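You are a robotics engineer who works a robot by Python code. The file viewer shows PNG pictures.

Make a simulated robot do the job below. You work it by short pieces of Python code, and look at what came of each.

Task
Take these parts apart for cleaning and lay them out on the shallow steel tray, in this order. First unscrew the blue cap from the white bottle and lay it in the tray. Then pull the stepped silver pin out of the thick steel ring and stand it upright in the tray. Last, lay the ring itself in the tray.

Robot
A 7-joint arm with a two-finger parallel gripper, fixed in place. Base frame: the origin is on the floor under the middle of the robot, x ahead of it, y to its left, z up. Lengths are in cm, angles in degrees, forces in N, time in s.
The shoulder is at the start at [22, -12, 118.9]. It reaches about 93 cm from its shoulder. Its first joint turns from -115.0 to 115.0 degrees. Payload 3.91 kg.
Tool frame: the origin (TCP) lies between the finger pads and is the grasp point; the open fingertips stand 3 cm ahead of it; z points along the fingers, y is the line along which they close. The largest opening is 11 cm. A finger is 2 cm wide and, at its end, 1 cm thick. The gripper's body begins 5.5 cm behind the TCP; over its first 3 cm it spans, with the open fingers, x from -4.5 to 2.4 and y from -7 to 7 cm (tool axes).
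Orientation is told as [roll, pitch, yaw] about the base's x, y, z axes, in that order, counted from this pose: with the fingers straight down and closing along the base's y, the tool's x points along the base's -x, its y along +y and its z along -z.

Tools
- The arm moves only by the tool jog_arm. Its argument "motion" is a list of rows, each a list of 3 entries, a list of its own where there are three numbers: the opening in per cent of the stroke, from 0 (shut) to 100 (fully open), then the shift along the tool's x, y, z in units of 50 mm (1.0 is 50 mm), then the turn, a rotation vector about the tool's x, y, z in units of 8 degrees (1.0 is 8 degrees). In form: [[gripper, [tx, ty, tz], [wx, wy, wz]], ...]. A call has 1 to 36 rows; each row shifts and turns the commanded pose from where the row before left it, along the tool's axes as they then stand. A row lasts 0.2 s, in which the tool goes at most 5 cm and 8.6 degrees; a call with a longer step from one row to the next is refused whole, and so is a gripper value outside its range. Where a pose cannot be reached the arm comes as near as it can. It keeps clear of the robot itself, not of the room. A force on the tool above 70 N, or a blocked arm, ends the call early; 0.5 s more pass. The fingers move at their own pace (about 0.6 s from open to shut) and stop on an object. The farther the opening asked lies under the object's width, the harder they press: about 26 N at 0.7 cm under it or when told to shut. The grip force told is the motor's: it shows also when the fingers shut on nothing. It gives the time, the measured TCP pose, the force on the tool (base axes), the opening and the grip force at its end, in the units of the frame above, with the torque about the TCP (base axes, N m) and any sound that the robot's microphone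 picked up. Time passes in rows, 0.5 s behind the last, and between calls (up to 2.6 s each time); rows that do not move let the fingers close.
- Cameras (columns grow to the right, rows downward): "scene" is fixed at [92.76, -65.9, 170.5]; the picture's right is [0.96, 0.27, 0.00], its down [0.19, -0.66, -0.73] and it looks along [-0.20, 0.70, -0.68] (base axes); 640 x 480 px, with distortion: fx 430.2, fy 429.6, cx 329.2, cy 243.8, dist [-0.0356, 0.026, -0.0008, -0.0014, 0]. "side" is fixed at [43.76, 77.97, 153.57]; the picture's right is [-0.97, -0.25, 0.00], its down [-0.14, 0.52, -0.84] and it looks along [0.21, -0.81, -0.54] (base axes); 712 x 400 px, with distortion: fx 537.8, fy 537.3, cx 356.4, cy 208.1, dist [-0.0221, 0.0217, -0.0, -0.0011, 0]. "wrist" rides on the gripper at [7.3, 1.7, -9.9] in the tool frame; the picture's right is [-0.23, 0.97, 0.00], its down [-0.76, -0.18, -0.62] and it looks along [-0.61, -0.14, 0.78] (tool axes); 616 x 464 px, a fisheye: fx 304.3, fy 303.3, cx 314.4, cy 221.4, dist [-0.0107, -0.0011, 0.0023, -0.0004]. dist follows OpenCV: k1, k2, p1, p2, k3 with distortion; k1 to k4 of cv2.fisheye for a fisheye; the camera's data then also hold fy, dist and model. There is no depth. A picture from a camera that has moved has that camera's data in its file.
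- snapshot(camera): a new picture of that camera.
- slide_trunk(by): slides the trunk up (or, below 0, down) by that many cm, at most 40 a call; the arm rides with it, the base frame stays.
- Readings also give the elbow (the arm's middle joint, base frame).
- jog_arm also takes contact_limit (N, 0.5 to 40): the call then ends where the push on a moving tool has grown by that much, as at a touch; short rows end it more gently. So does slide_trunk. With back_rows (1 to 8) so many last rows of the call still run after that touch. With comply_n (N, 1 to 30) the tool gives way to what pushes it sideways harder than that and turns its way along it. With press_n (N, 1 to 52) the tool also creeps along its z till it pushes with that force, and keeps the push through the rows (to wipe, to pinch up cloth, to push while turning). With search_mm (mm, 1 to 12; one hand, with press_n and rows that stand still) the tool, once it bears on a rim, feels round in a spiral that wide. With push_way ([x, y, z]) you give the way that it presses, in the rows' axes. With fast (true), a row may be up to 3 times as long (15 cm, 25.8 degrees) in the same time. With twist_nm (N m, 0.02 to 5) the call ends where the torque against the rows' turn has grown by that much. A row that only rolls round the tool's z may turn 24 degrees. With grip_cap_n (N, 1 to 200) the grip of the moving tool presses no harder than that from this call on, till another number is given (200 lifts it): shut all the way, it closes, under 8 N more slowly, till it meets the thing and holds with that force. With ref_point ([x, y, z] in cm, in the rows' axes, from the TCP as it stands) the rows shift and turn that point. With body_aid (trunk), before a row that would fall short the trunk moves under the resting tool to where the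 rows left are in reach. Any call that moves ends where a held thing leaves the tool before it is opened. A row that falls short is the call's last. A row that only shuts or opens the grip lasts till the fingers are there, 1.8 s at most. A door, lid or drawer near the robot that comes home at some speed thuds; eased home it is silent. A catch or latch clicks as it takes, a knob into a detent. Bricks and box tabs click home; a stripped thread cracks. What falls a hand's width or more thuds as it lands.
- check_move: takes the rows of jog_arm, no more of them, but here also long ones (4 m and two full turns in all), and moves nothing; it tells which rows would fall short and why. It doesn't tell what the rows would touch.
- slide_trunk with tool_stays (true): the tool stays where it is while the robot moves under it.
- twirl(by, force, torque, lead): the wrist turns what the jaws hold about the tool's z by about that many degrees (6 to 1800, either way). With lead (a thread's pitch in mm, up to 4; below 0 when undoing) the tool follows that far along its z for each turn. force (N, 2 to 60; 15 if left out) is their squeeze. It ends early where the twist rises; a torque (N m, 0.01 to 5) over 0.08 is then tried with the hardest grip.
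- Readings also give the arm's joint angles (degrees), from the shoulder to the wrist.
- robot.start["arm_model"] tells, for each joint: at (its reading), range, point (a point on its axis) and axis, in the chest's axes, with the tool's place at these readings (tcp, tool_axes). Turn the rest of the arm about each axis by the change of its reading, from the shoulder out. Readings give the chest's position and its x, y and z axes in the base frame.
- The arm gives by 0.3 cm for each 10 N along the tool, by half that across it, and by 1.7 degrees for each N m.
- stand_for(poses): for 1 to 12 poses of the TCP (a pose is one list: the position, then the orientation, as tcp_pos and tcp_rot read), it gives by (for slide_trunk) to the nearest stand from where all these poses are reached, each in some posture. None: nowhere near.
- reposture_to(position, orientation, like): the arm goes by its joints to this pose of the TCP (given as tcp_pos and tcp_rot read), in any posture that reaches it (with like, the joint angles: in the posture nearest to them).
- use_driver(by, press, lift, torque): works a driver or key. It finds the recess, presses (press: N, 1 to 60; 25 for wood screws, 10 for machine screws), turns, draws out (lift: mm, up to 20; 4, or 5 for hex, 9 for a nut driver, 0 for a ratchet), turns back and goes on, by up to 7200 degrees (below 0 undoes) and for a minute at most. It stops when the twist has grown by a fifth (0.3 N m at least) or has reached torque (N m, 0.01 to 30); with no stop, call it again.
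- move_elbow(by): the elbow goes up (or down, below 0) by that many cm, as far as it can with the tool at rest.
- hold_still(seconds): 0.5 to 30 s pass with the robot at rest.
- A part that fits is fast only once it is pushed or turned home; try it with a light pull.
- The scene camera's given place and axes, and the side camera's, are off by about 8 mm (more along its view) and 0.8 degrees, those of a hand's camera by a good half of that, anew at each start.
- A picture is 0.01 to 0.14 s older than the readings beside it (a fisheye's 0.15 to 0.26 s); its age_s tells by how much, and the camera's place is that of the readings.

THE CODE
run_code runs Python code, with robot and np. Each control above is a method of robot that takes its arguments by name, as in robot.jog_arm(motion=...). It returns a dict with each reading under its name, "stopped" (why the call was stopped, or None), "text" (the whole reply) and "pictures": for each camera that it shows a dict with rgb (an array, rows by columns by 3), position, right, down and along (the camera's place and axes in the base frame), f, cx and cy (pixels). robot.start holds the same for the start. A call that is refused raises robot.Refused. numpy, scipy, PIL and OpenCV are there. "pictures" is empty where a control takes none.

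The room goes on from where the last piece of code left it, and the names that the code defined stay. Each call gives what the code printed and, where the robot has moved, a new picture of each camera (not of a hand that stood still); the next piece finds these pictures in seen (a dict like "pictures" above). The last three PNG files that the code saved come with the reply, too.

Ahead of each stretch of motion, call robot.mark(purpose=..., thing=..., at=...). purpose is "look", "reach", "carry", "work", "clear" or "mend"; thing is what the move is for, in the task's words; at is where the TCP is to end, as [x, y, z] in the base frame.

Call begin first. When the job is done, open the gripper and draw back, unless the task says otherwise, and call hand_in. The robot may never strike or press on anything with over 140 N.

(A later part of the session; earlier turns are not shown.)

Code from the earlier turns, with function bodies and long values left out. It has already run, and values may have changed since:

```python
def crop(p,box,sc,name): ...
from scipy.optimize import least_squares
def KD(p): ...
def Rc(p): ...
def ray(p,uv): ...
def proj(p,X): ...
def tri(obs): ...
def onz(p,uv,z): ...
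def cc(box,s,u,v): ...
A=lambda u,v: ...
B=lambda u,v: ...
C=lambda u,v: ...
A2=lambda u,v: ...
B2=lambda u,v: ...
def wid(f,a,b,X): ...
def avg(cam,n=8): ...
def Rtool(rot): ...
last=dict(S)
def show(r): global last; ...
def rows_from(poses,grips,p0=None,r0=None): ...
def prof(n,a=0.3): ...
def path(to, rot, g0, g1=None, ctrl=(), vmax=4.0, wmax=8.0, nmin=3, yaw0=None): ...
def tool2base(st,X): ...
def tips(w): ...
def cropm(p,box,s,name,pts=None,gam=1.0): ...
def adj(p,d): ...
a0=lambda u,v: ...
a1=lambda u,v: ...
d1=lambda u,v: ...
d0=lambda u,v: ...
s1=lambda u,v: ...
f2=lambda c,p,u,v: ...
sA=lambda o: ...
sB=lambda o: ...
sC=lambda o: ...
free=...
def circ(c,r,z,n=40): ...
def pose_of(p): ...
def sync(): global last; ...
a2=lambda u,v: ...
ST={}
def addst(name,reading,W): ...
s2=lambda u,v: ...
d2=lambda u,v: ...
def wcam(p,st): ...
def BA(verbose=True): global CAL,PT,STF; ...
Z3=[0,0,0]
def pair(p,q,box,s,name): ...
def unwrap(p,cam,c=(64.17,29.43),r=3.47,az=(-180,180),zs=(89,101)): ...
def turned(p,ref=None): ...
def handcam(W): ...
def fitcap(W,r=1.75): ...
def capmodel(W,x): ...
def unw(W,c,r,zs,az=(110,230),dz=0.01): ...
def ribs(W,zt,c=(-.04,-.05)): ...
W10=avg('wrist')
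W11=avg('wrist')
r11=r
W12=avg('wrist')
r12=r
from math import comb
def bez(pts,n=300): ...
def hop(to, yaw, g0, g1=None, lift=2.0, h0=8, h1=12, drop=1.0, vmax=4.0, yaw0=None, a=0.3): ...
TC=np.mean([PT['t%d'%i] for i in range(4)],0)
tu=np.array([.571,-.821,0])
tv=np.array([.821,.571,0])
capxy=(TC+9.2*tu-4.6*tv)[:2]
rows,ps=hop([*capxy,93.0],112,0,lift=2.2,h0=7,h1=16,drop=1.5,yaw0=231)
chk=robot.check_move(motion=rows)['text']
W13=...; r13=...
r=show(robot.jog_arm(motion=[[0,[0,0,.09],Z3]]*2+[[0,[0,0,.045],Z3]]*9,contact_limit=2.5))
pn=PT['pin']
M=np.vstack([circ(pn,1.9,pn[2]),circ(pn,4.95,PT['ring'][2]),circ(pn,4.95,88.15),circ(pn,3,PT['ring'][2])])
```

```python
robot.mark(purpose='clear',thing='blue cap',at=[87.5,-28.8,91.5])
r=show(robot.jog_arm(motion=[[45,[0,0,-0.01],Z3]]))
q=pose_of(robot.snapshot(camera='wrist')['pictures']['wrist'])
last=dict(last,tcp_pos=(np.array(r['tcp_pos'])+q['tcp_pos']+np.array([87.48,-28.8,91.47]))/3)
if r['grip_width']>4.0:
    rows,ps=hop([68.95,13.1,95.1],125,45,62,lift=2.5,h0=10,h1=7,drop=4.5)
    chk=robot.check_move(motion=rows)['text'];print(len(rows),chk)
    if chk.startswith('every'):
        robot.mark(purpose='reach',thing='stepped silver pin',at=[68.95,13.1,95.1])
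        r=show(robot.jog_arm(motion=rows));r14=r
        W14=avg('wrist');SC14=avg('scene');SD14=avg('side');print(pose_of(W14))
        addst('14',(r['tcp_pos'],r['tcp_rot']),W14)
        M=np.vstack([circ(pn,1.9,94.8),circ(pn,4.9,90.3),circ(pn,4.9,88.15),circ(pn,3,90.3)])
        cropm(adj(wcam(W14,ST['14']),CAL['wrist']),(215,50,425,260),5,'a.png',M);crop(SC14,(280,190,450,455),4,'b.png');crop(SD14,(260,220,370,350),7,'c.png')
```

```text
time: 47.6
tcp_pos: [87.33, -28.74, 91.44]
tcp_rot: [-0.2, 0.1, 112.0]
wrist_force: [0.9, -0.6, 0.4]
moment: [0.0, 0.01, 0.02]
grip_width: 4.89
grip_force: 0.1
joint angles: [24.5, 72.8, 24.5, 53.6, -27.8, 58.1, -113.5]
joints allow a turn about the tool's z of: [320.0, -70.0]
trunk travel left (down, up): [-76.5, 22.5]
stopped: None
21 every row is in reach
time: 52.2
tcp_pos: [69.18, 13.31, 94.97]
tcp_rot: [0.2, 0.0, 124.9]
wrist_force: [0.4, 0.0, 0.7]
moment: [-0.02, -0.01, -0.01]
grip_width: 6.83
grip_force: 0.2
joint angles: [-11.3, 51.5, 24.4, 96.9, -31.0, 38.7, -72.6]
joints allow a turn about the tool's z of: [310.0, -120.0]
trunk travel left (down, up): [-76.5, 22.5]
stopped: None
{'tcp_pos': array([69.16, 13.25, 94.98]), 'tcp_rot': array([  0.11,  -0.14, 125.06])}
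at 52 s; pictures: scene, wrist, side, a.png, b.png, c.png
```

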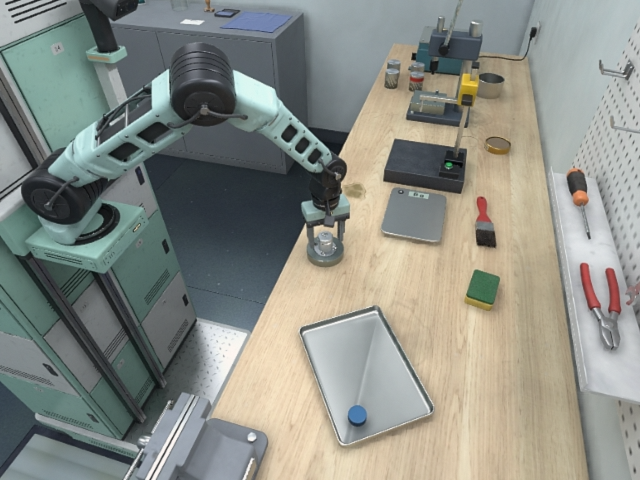

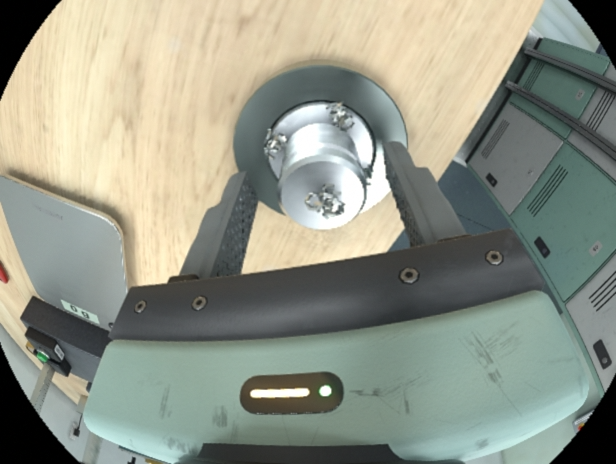

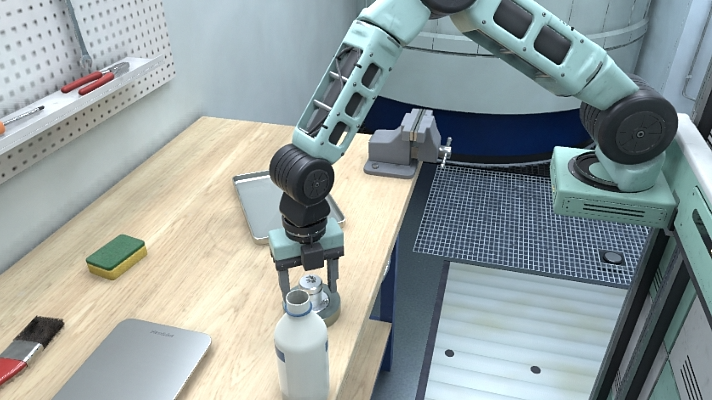

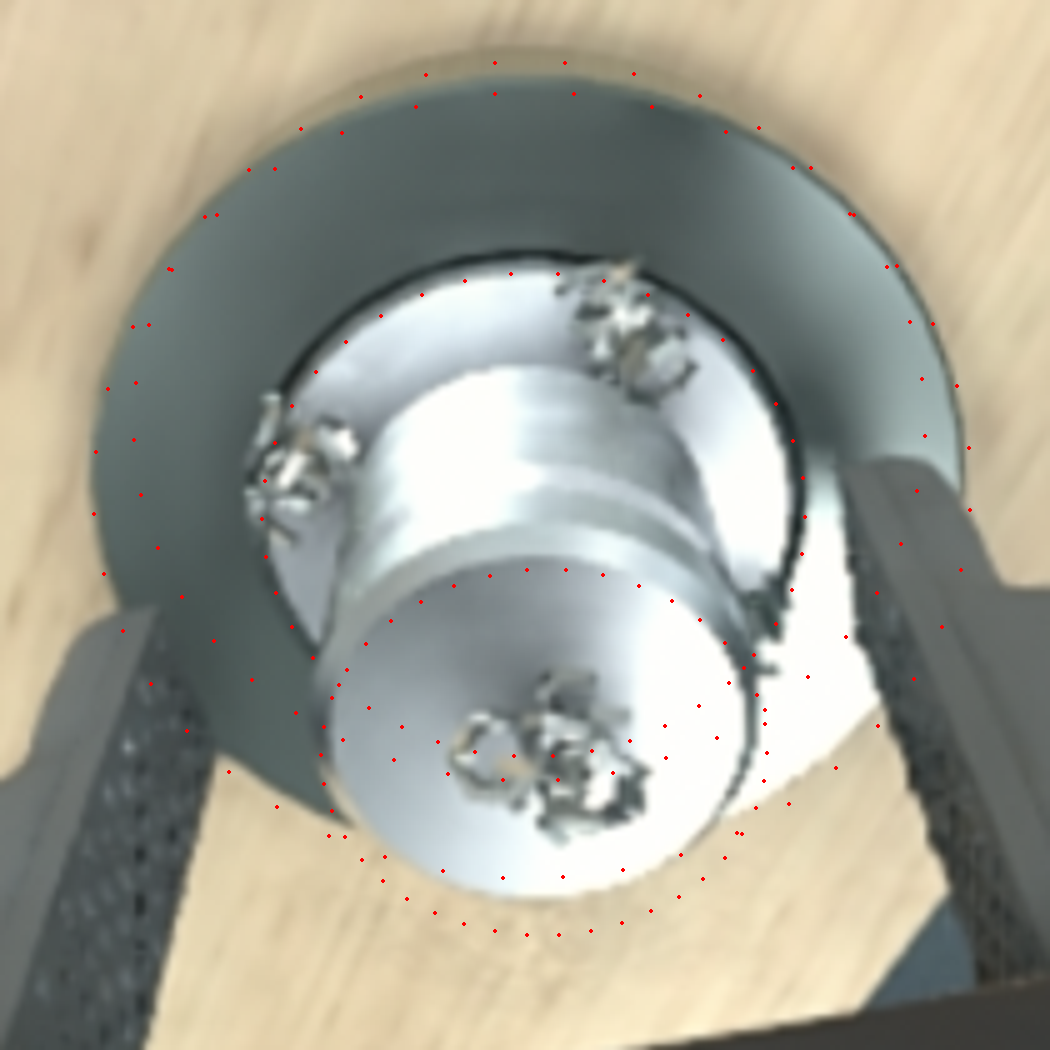

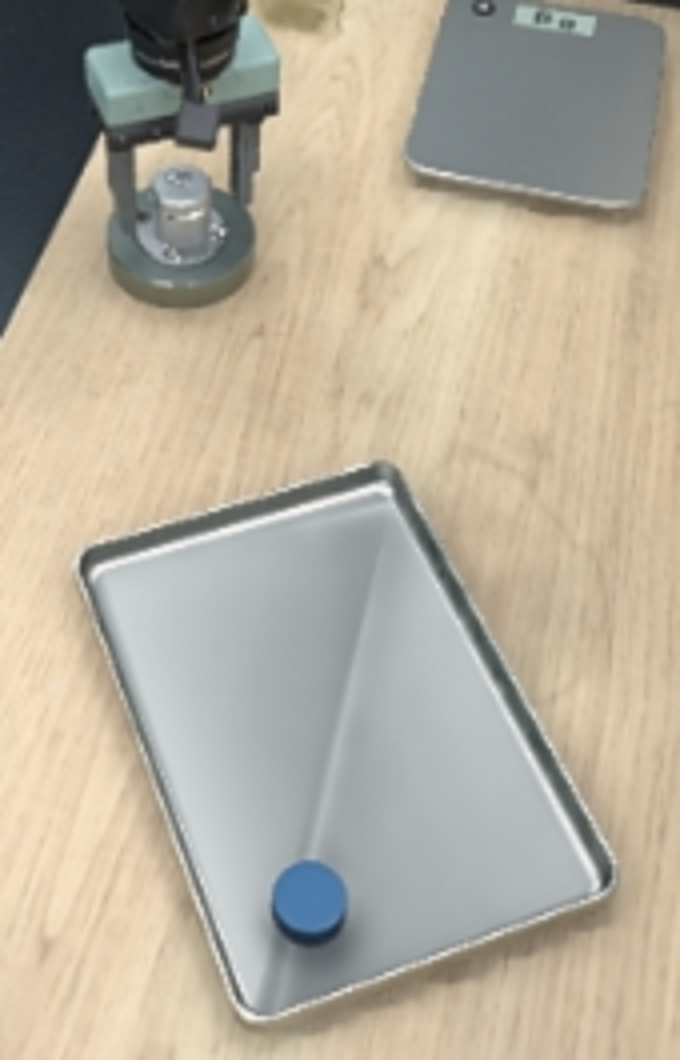

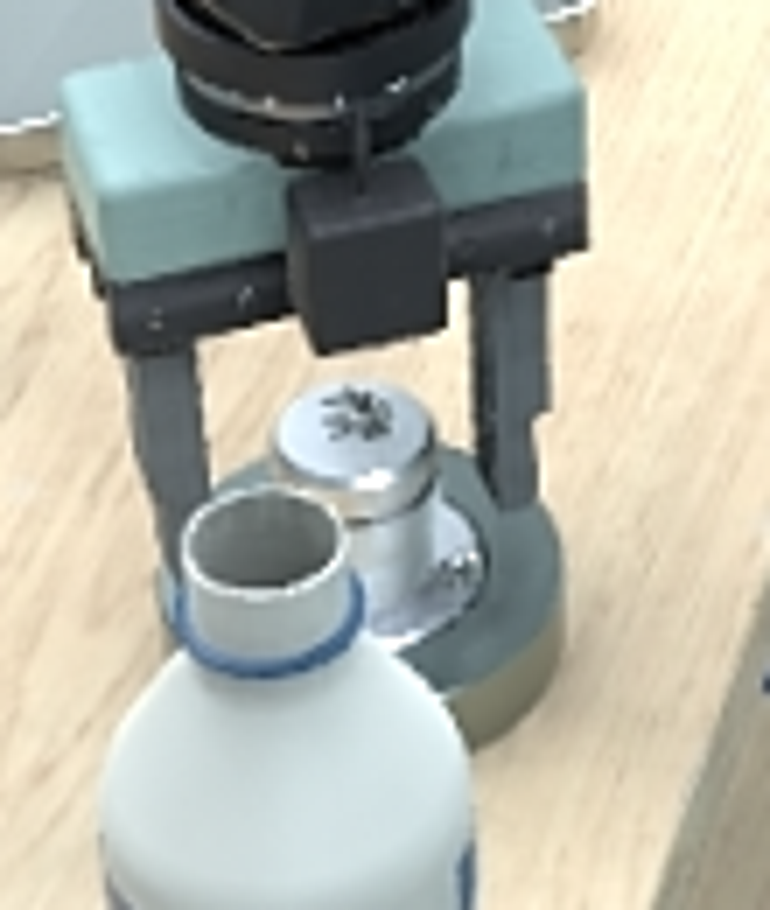

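```python
def fitc(W,st,pts,z):
    cam=adj(wcam(W,st),CAL['wrist']);X=np.array([onz(cam,uv,z)[:2] for uv in pts])
    o=least_squares(lambda x:np.linalg.norm(X-x[:2],axis=1)-x[2],[*X.mean(0),3]);return o.x,o.fun
g=lambda L:[cc((215,50),5,*p) for p in L]
e1=fitc(W14,ST['14'],g([(530,75),(92,465),(963,465),(250,165),(810,167),(225,760),(870,715)]),90.3)
e2=fitc(W14,ST['14'],g([(540,553),(540,899),(328,730),(755,730)]),94.7)
e3=fitc(W14,ST['14'],g([(530,252),(803,485),(300,375),(300,635),(720,318)]),90.3);print(e1,e2,e3,sep='\n')
ctr=(e1[0][:2]+e2[0][:2]+e3[0][:2])/3;dl=np.r_[ctr-ST['14']['tcp_pos'][:2],0];print(ctr,dl)
if np.linalg.norm(dl)<0.7:
    d=Rtool(ST['14']['tcp_rot']).T@dl/5
    robot.mark(purpose='reach',thing='stepped silver pin',at=[*ctr.tolist(),95.0])
    r=show(robot.jog_arm(motion=[[48,d.tolist(),Z3],[0,Z3,Z3]]))
    if 3.2<r['grip_width']<4.2:
        robot.mark(purpose='work',thing='stepped silver pin',at=[*ctr.tolist(),98.2])
        r=show(robot.jog_arm(motion=[[0,[0,0,-x],Z3] for x in (.03,.05,.07,.08,.09,.1,.1,.08,.04)],contact_limit=25));r15=r
        W15=avg('wrist');SC15=avg('scene');SD15=avg('side');print(pose_of(W15))
        pair(W14,W15,(215,50,425,260),3,'a.png');pair(SC14,SC15,(290,180,365,275),8,'b.png');pair(SD14,SD15,(260,220,370,350),6,'c.png')
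```

```text
(array([69.08, 12.93,  4.86]), array([ 0.01, -0.04, -0.02,  0.01,  0.01,  0.02,  0.  ]))
(array([69.05, 12.9 ,  1.79]), array([-0.02, -0.02,  0.02,  0.02]))
(array([69.04, 12.93,  3.01]), array([ 0.02, -0.02, -0.04,  0.02,  0.02]))
[69.06 12.92] [-0.11 -0.36  0.  ]
time: 53.7
tcp_pos: [69.04, 12.85, 94.94]
tcp_rot: [0.2, -0.1, 124.9]
wrist_force: [0.1, 1.7, -0.6]
moment: [-0.02, 0.02, -0.01]
grip_width: 3.94
grip_force: 26.1
joint angles: [-10.8, 51.2, 24.4, 97.5, -31.0, 38.4, -72.9]
joints allow a turn about the tool's z of: [310.0, -120.0]
trunk travel left (down, up): [-76.5, 22.5]
stopped: None
time: 56.0
tcp_pos: [69.06, 12.72, 98.28]
tcp_rot: [0.2, -0.1, 124.9]
wrist_force: [-0.2, 0.2, -3.2]
moment: [0.03, 0.02, 0.01]
grip_width: 3.94
grip_force: 25.9
joint angles: [-9.4, 47.9, 26.2, 97.8, -29.5, 41.4, -74.2]
joints allow a turn about the tool's z of: [310.0, -120.0]
trunk travel left (down, up): [-76.5, 22.5]
stopped: None
{'tcp_pos': array([68.99, 12.7 , 98.16]), 'tcp_rot': array([  0.13,  -0.33, 125.12])}
at 56 s; pictures: scene, wrist, side, a.png, b.png, c.png
```

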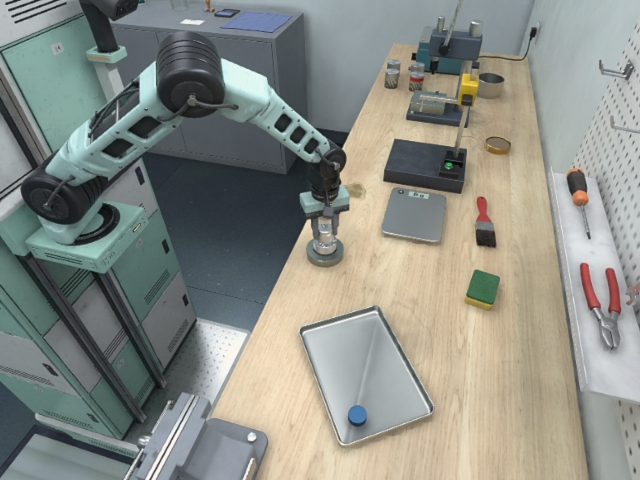

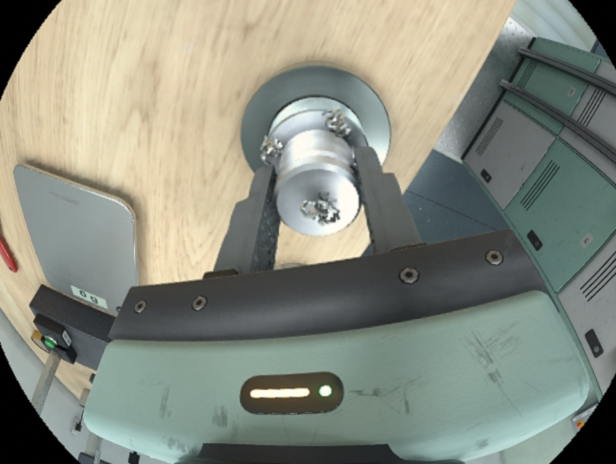

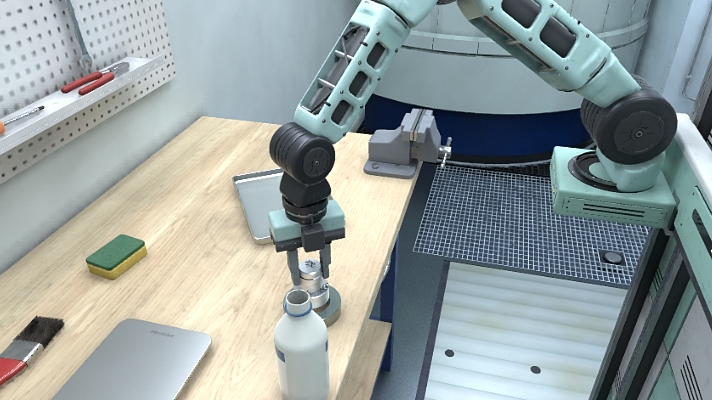

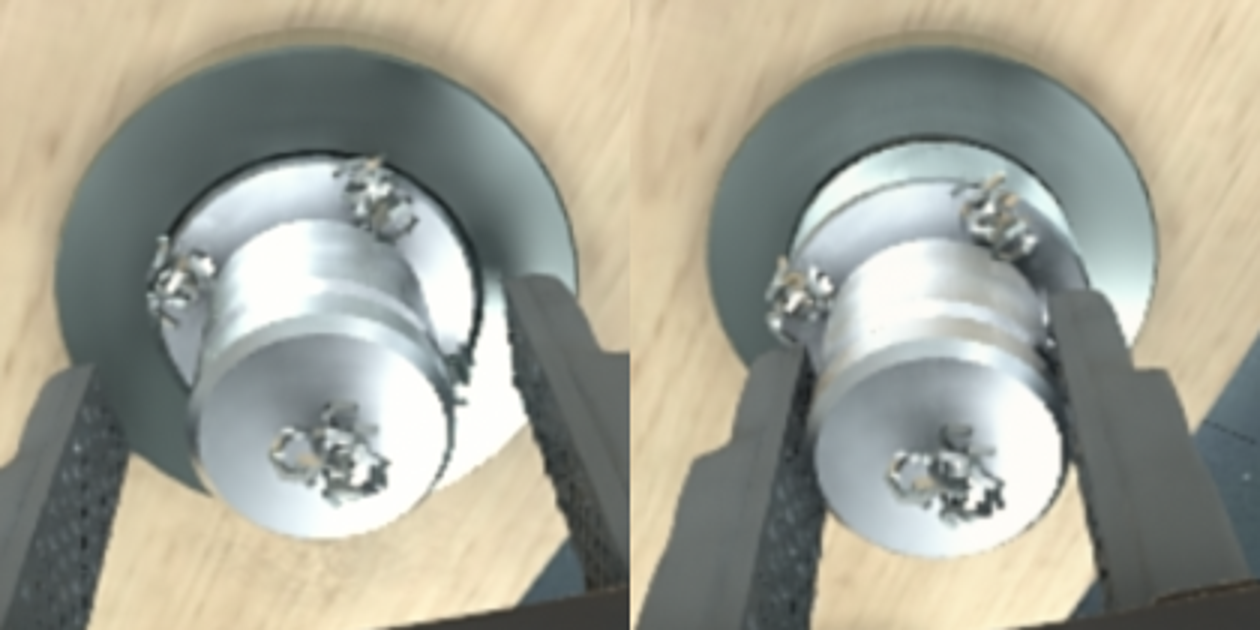

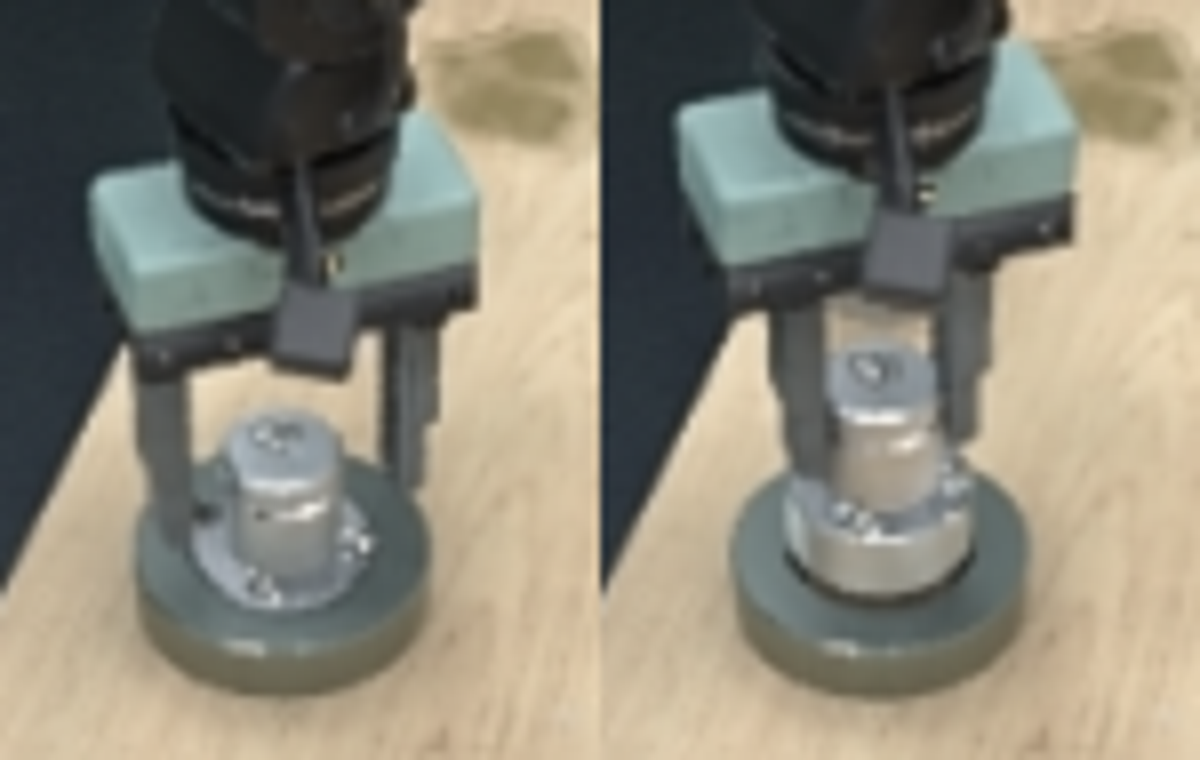

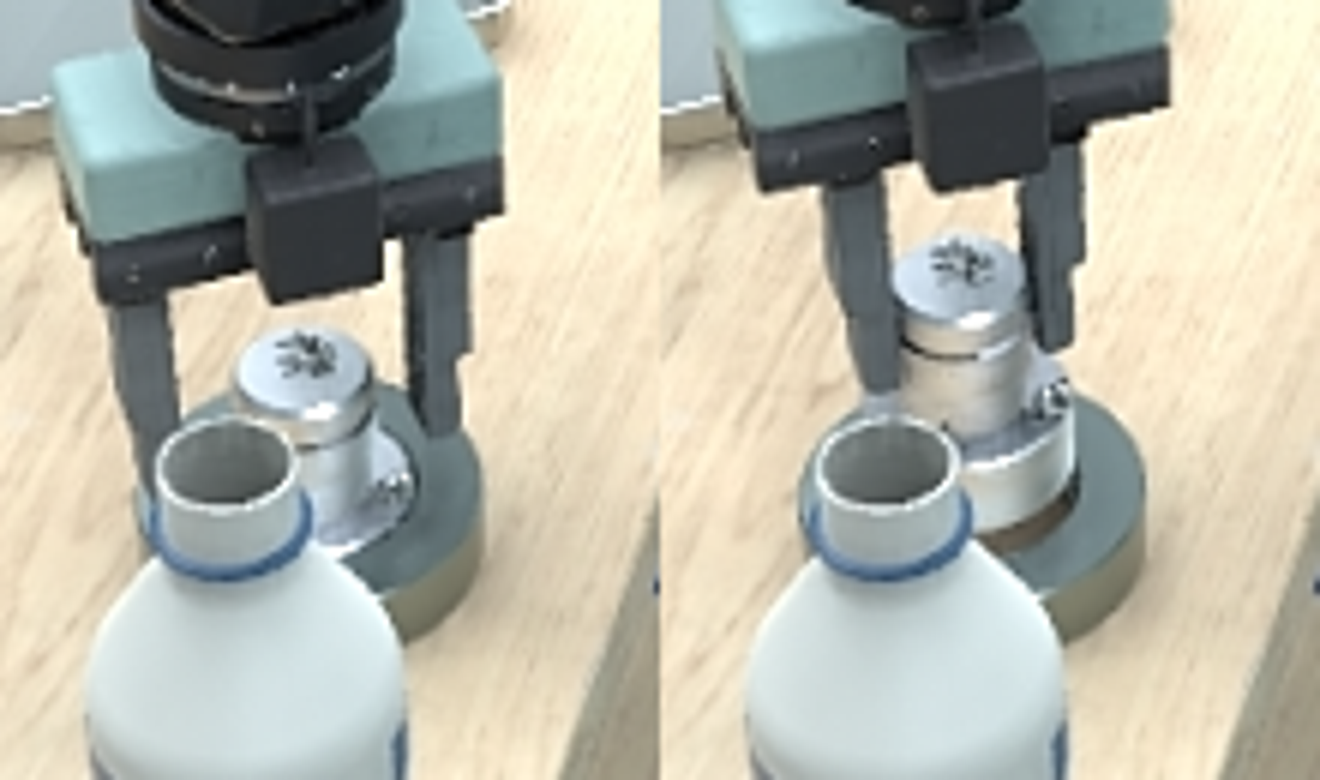

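```python
def mean_pose():
    global last
    q=pose_of(robot.snapshot(camera='wrist')['pictures']['wrist'])
    last=dict(last,tcp_pos=(np.array(last['tcp_pos'])+q['tcp_pos'])/2)
mean_pose()
pinxy=(TC+4.8*tu+2.2*tv)[:2];print(pinxy)
rows,ps=hop([*pinxy,96.2],118,0,lift=0.5,h0=4,h1=7,drop=1.0,vmax=3.6)
chk=robot.check_move(motion=rows+[[0,[0,0,.4],Z3]])['text'];print(len(rows),chk);print(np.array([p for p,_ in ps]))
if chk.startswith('every'):
    robot.mark(purpose='carry',thing='stepped silver pin',at=[*pinxy.tolist(),95.2])
    r=show(robot.jog_arm(motion=rows))
    if r['stopped'] is None:
        r=show(robot.jog_arm(motion=[[0,[0,0,.045],Z3]]*9,contact_limit=4))
    W16=avg('wrist');SC16=avg('scene');SD16=avg('side');print(pose_of(W16))
    pair(W15,W16,(215,50,425,260),3,'a.png');crop(SD16,(220,110,360,260),7,'b.png')
```

```text
[ 90.72 -21.13]
18 every row is in reach
[[ 69.03  12.71  98.54]
 [ 69.23  12.39  99.38]
 [ 70.    11.19 100.12]
 [ 71.18   9.36 100.73]
 [ 72.72   6.95 101.24]
 [ 74.59   4.03 101.65]
 [ 76.46   1.11 101.91]
 [ 78.34  -1.82 102.05]
 [ 80.22  -4.76 102.08]
 [ 82.1   -7.69 102.  ]
 [ 83.98 -10.62 101.79]
 [ 85.85 -13.54 101.42]
 [ 87.7  -16.43 100.8 ]
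 [ 89.2  -18.77  99.95]
 [ 90.25 -20.41  98.83]
 [ 90.7  -21.11  97.49]
 [ 90.72 -21.13  96.52]
 [ 90.72 -21.13  96.2 ]]
time: 60.7
tcp_pos: [90.73, -21.06, 96.36]
tcp_rot: [0.0, 0.0, 117.9]
wrist_force: [-0.1, 1.6, -3.4]
moment: [-0.01, 0.06, 0.02]
grip_width: 3.94
grip_force: 25.7
joint angles: [16.7, 71.8, 25.8, 46.5, -27.0, 65.9, -114.5]
joints allow a turn about the tool's z of: [310.0, -60.0]
trunk travel left (down, up): [-76.5, 22.5]
stopped: None
time: 62.5
tcp_pos: [90.64, -20.94, 95.48]
tcp_rot: [0.0, 0.0, 117.9]
wrist_force: [0.3, 0.7, -2.3]
moment: [0.03, 0.03, 0.02]
grip_width: 3.94
grip_force: 25.8
joint angles: [16.7, 72.5, 25.6, 46.7, -27.0, 65.2, -114.5]
joints allow a turn about the tool's z of: [310.0, -60.0]
trunk travel left (down, up): [-76.5, 22.5]
stopped in row 7: the force on the tool changed by as much as was asked; the commanded pose now lies on the row's line, as far along as the tool got
stopped: stopped in row 7: the force on the tool changed by as much as was asked; the commanded pose now lies on the row's line, as far along as the tool got
{'tcp_pos': array([ 90.71, -21.04,  95.36]), 'tcp_rot': array([ -0.02,  -0.06, 118.16])}
at 62 s; pictures: scene, wrist, side, a.png, b.png
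```

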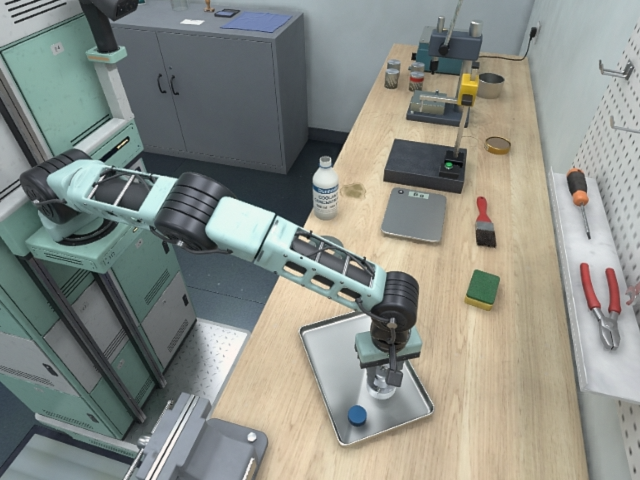

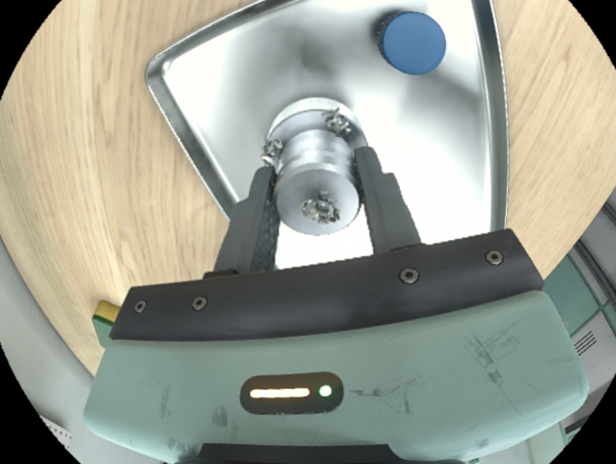

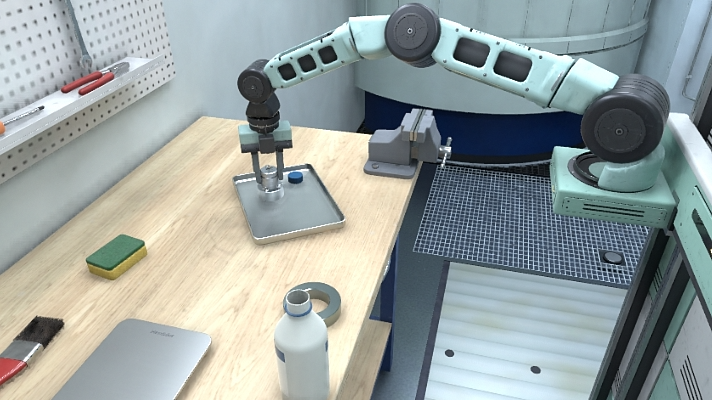

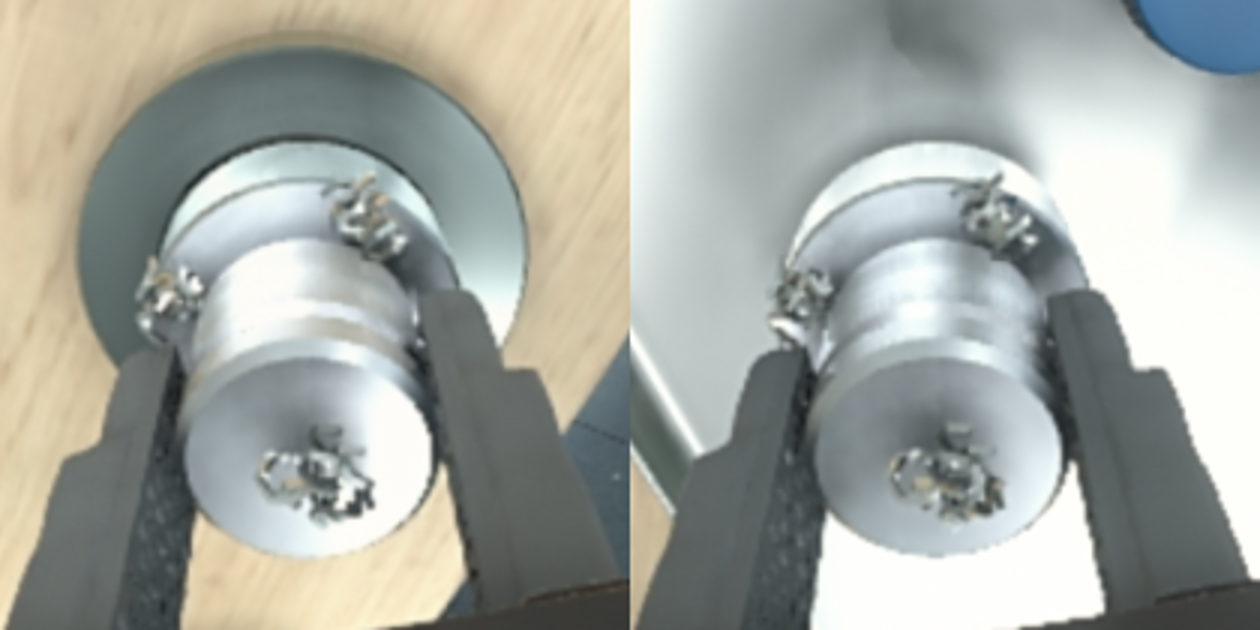

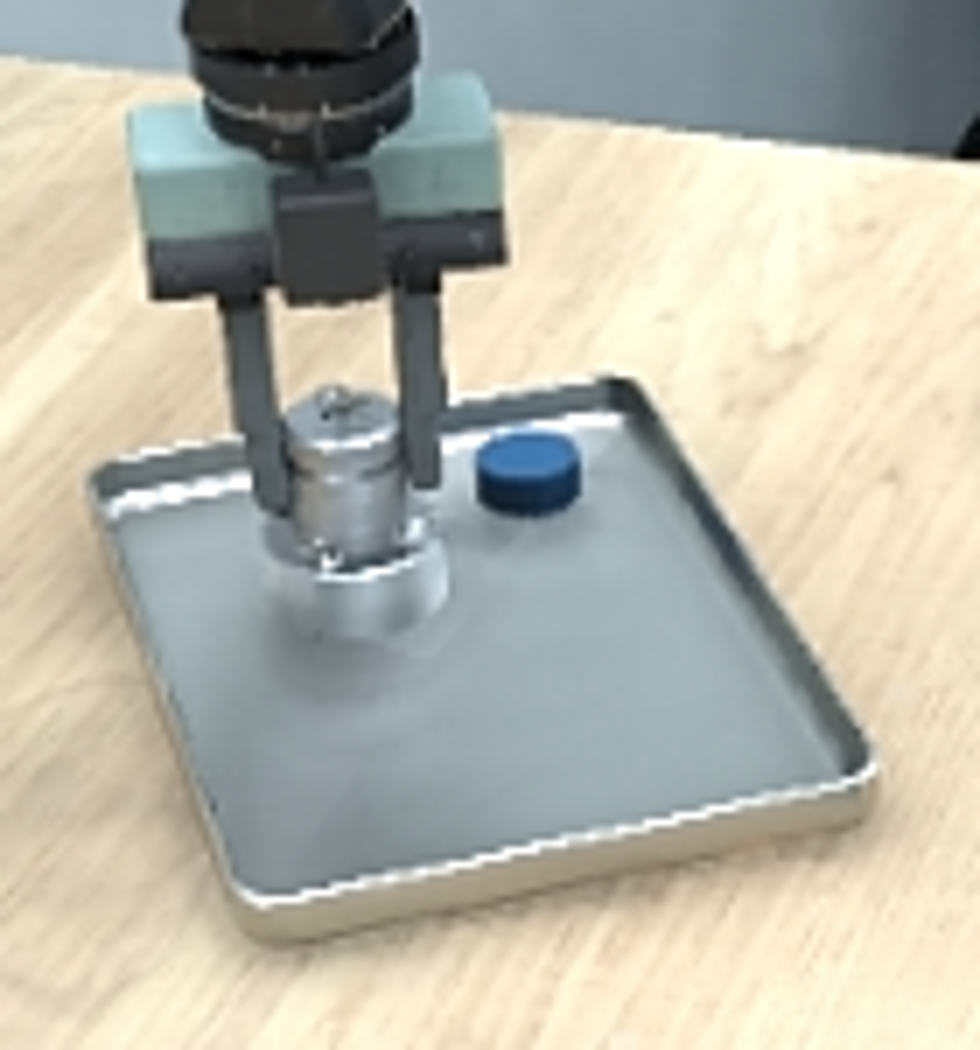

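```python
addst('15',(r15['tcp_pos'],r15['tcp_rot']),W15)
e=fitc(W15,ST['15'],[cc((215,50),3,*p) for p in [(78,248),(526,245),(300,46),(150,100),(450,95)]],90.3);print(e)
rc=e[0][:2]
robot.mark(purpose='clear',thing='stepped silver pin',at=[90.7,-21.0,95.35])
r=show(robot.jog_arm(motion=[[0,[0,0,0.02],Z3],[56,Z3,Z3]]));mean_pose()
if r['grip_width']>5.0 and np.linalg.norm(rc-ctr)<0.6:
    rows,ps=hop([*rc,94.6],125,56,100,lift=3.8,h0=4,h1=6,drop=1.0)
    chk=robot.check_move(motion=rows)['text'];print(len(rows),chk)
    if chk.startswith('every'):
        robot.mark(purpose='reach',thing='thick steel ring',at=[*rc.tolist(),94.6])
        r=show(robot.jog_arm(motion=rows));r17=r
        W17=avg('wrist');SC17=avg('scene');SD17=avg('side');print(pose_of(W17))
        addst('17',(r['tcp_pos'],r['tcp_rot']),W17)
        M=np.vstack([circ(rc,4.87,90.3),circ(rc,4.87,88.15),circ(rc,3,90.3),circ(rc,3,88.15)])
        cropm(adj(wcam(W17,ST['17']),CAL['wrist']),(190,50,450,250),5,'a.png',M);crop(SC17,(280,190,450,455),4,'b.png');crop(SD17,(260,220,370,350),7,'c.png')
```

```text
(array([68.96, 12.97,  4.89]), array([ 0.  , -0.01, -0.01,  0.  ,  0.02]))
time: 63.3
tcp_pos: [90.73, -21.03, 95.31]
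tcp_rot: [0.1, -0.1, 117.9]
wrist_force: [0.4, -0.1, 0.4]
moment: [0.0, 0.01, -0.03]
grip_width: 6.22
grip_force: 0.1
joint angles: [16.7, 72.8, 25.6, 46.2, -27.0, 65.4, -114.6]
joints allow a turn about the tool's z of: [310.0, -60.0]
trunk travel left (down, up): [-76.5, 22.5]
stopped: None
17 every row is in reach
time: 68.0
tcp_pos: [69.02, 12.83, 94.47]
tcp_rot: [-0.2, 0.4, 125.0]
wrist_force: [1.0, 0.7, 0.5]
moment: [-0.02, 0.0, 0.0]
grip_width: 10.99
grip_force: 0.2
joint angles: [-12.3, 51.3, 22.4, 97.9, -30.6, 36.8, -72.9]
joints allow a turn about the tool's z of: [320.0, -120.0]
trunk travel left (down, up): [-76.5, 22.5]
stopped: None
{'tcp_pos': array([68.88, 12.96, 94.22]), 'tcp_rot': array([ -0.05,   0.33, 125.21])}
at 68 s; pictures: scene, wrist, side, a.png, b.png, c.png
```

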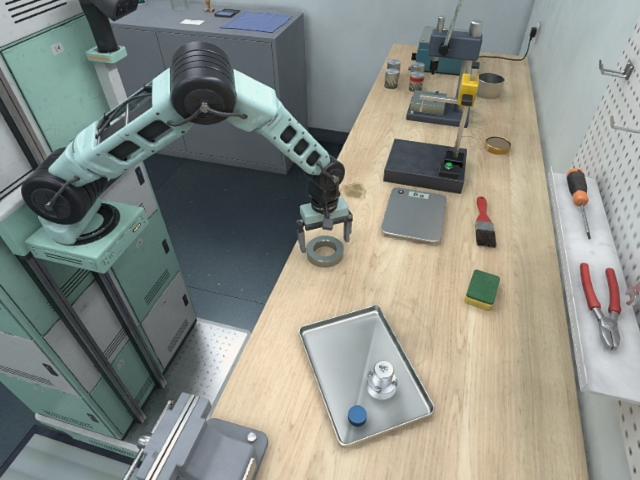

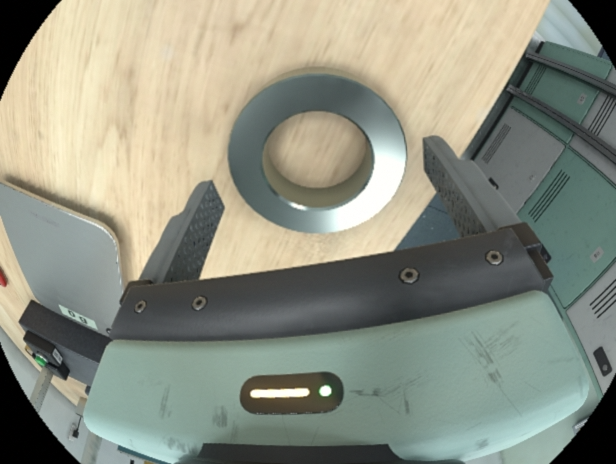

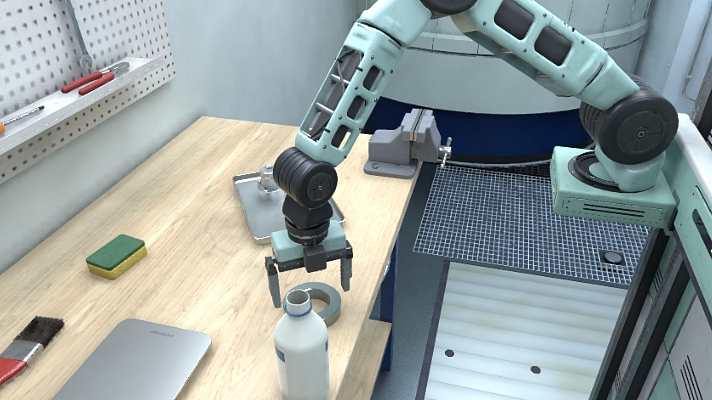

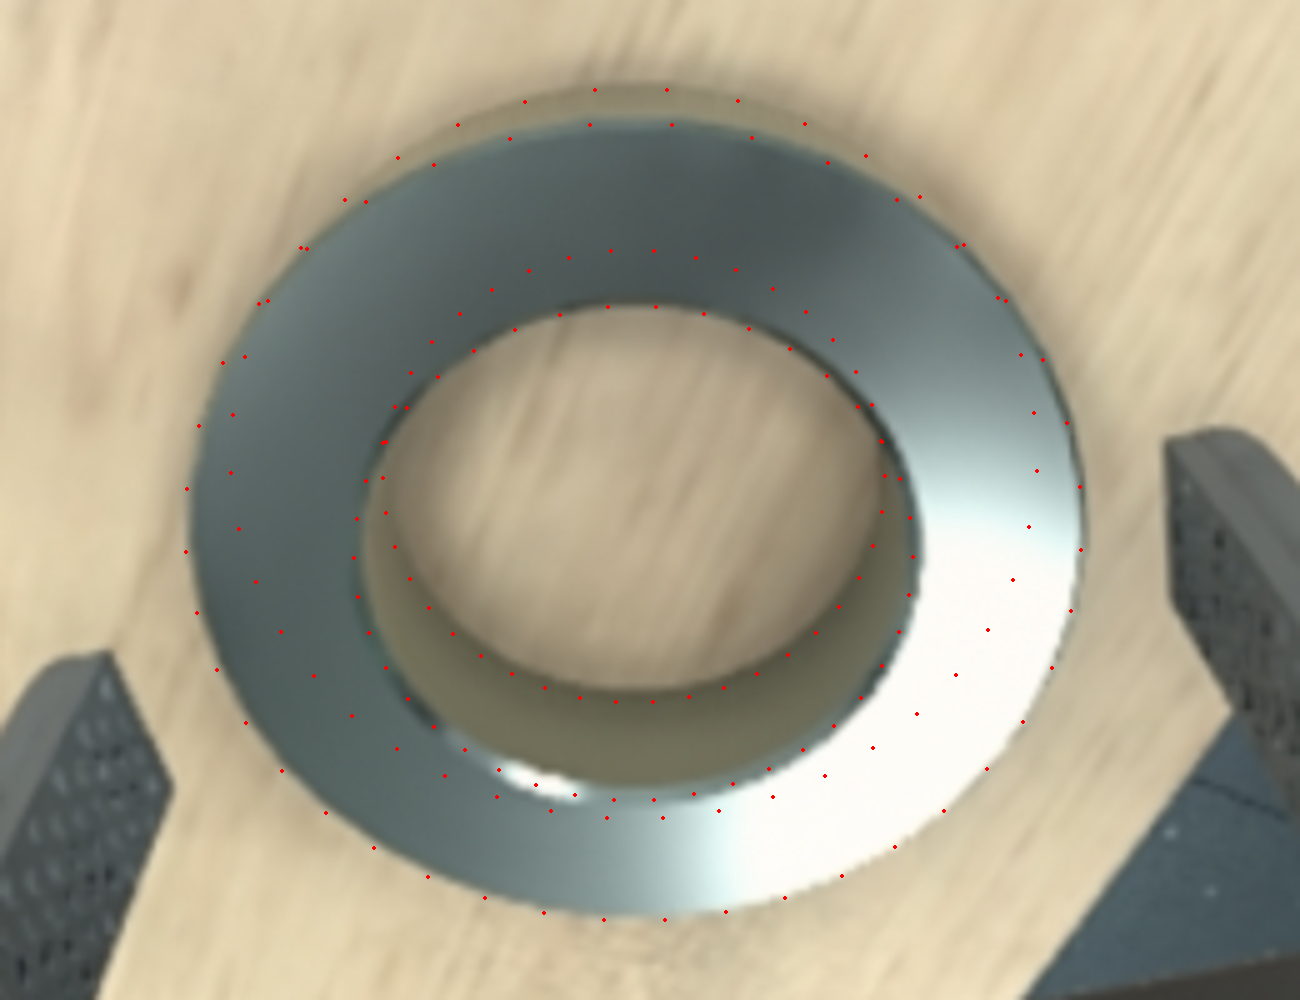

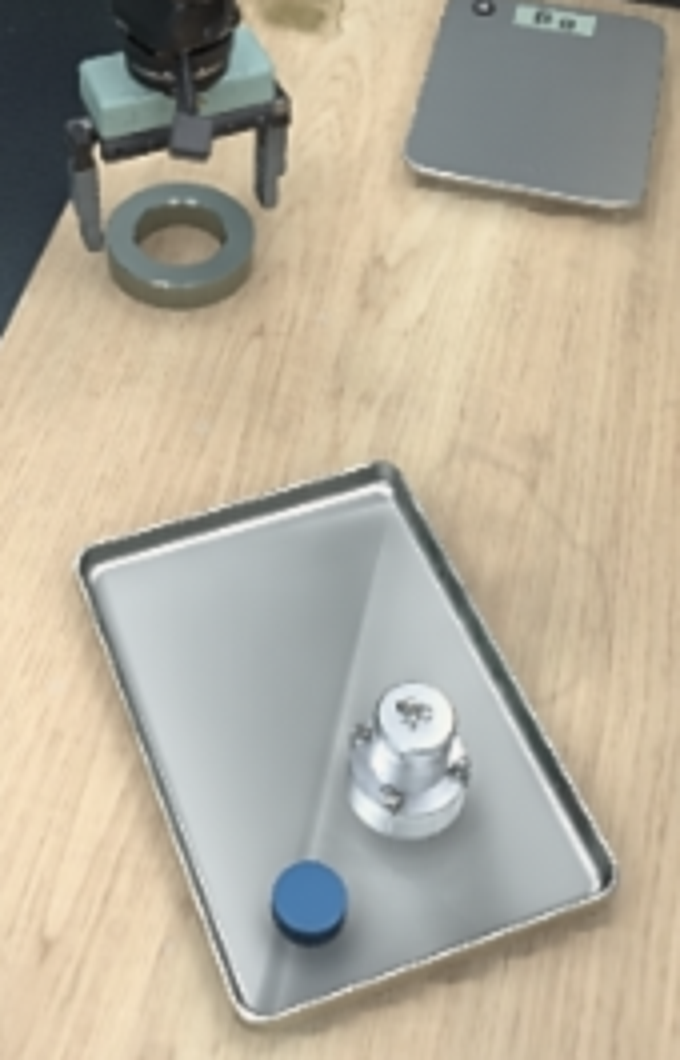

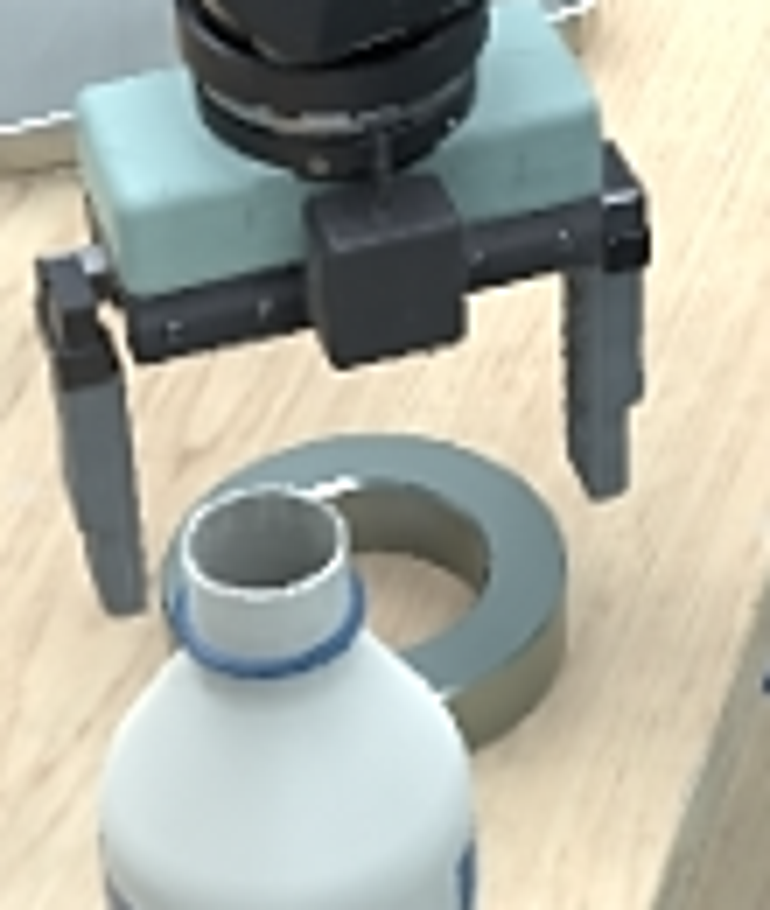

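```python
e=fitc(W17,ST['17'],[cc((190,50),5,*p) for p in [(188,520),(1086,520),(635,118),(635,917),(300,248),(965,243),(285,770),(990,768)]],90.3);print(e)
rc=e[0][:2];last=dict(last,**ST['17'])
robot.mark(purpose='reach',thing='thick steel ring',at=[*rc.tolist(),91.6])
rows=path([*rc,91.6],[0,0,125],100,vmax=0.8)
r=show(robot.jog_arm(motion=rows+[[0,Z3,Z3]]));r18=r
W18=avg('wrist');SD18=avg('side');print(pose_of(W18))
crop(W18,(170,50,470,280),4,'a.png');crop(SD18,(260,220,370,350),7,'b.png')
```

```text
(array([68.95, 12.9 ,  4.88]), array([-0.02, -0.01, -0.02, -0.01,  0.02,  0.01,  0.01,  0.01]))
time: 70.5
tcp_pos: [68.9, 12.9, 91.66]
tcp_rot: [-0.1, -0.2, 125.1]
wrist_force: [-0.2, 0.9, -1.1]
moment: [0.0, 0.0, -0.04]
grip_width: 9.97
grip_force: 26.1
joint angles: [-12.8, 54.3, 21.5, 97.3, -31.4, 34.3, -72.5]
joints allow a turn about the tool's z of: [320.0, -120.0]
trunk travel left (down, up): [-76.5, 22.5]
stopped: None
{'tcp_pos': array([68.82, 12.88, 91.6 ]), 'tcp_rot': array([ -0.08,  -0.24, 125.04])}
at 71 s; pictures: scene, wrist, side, a.png, b.png
```

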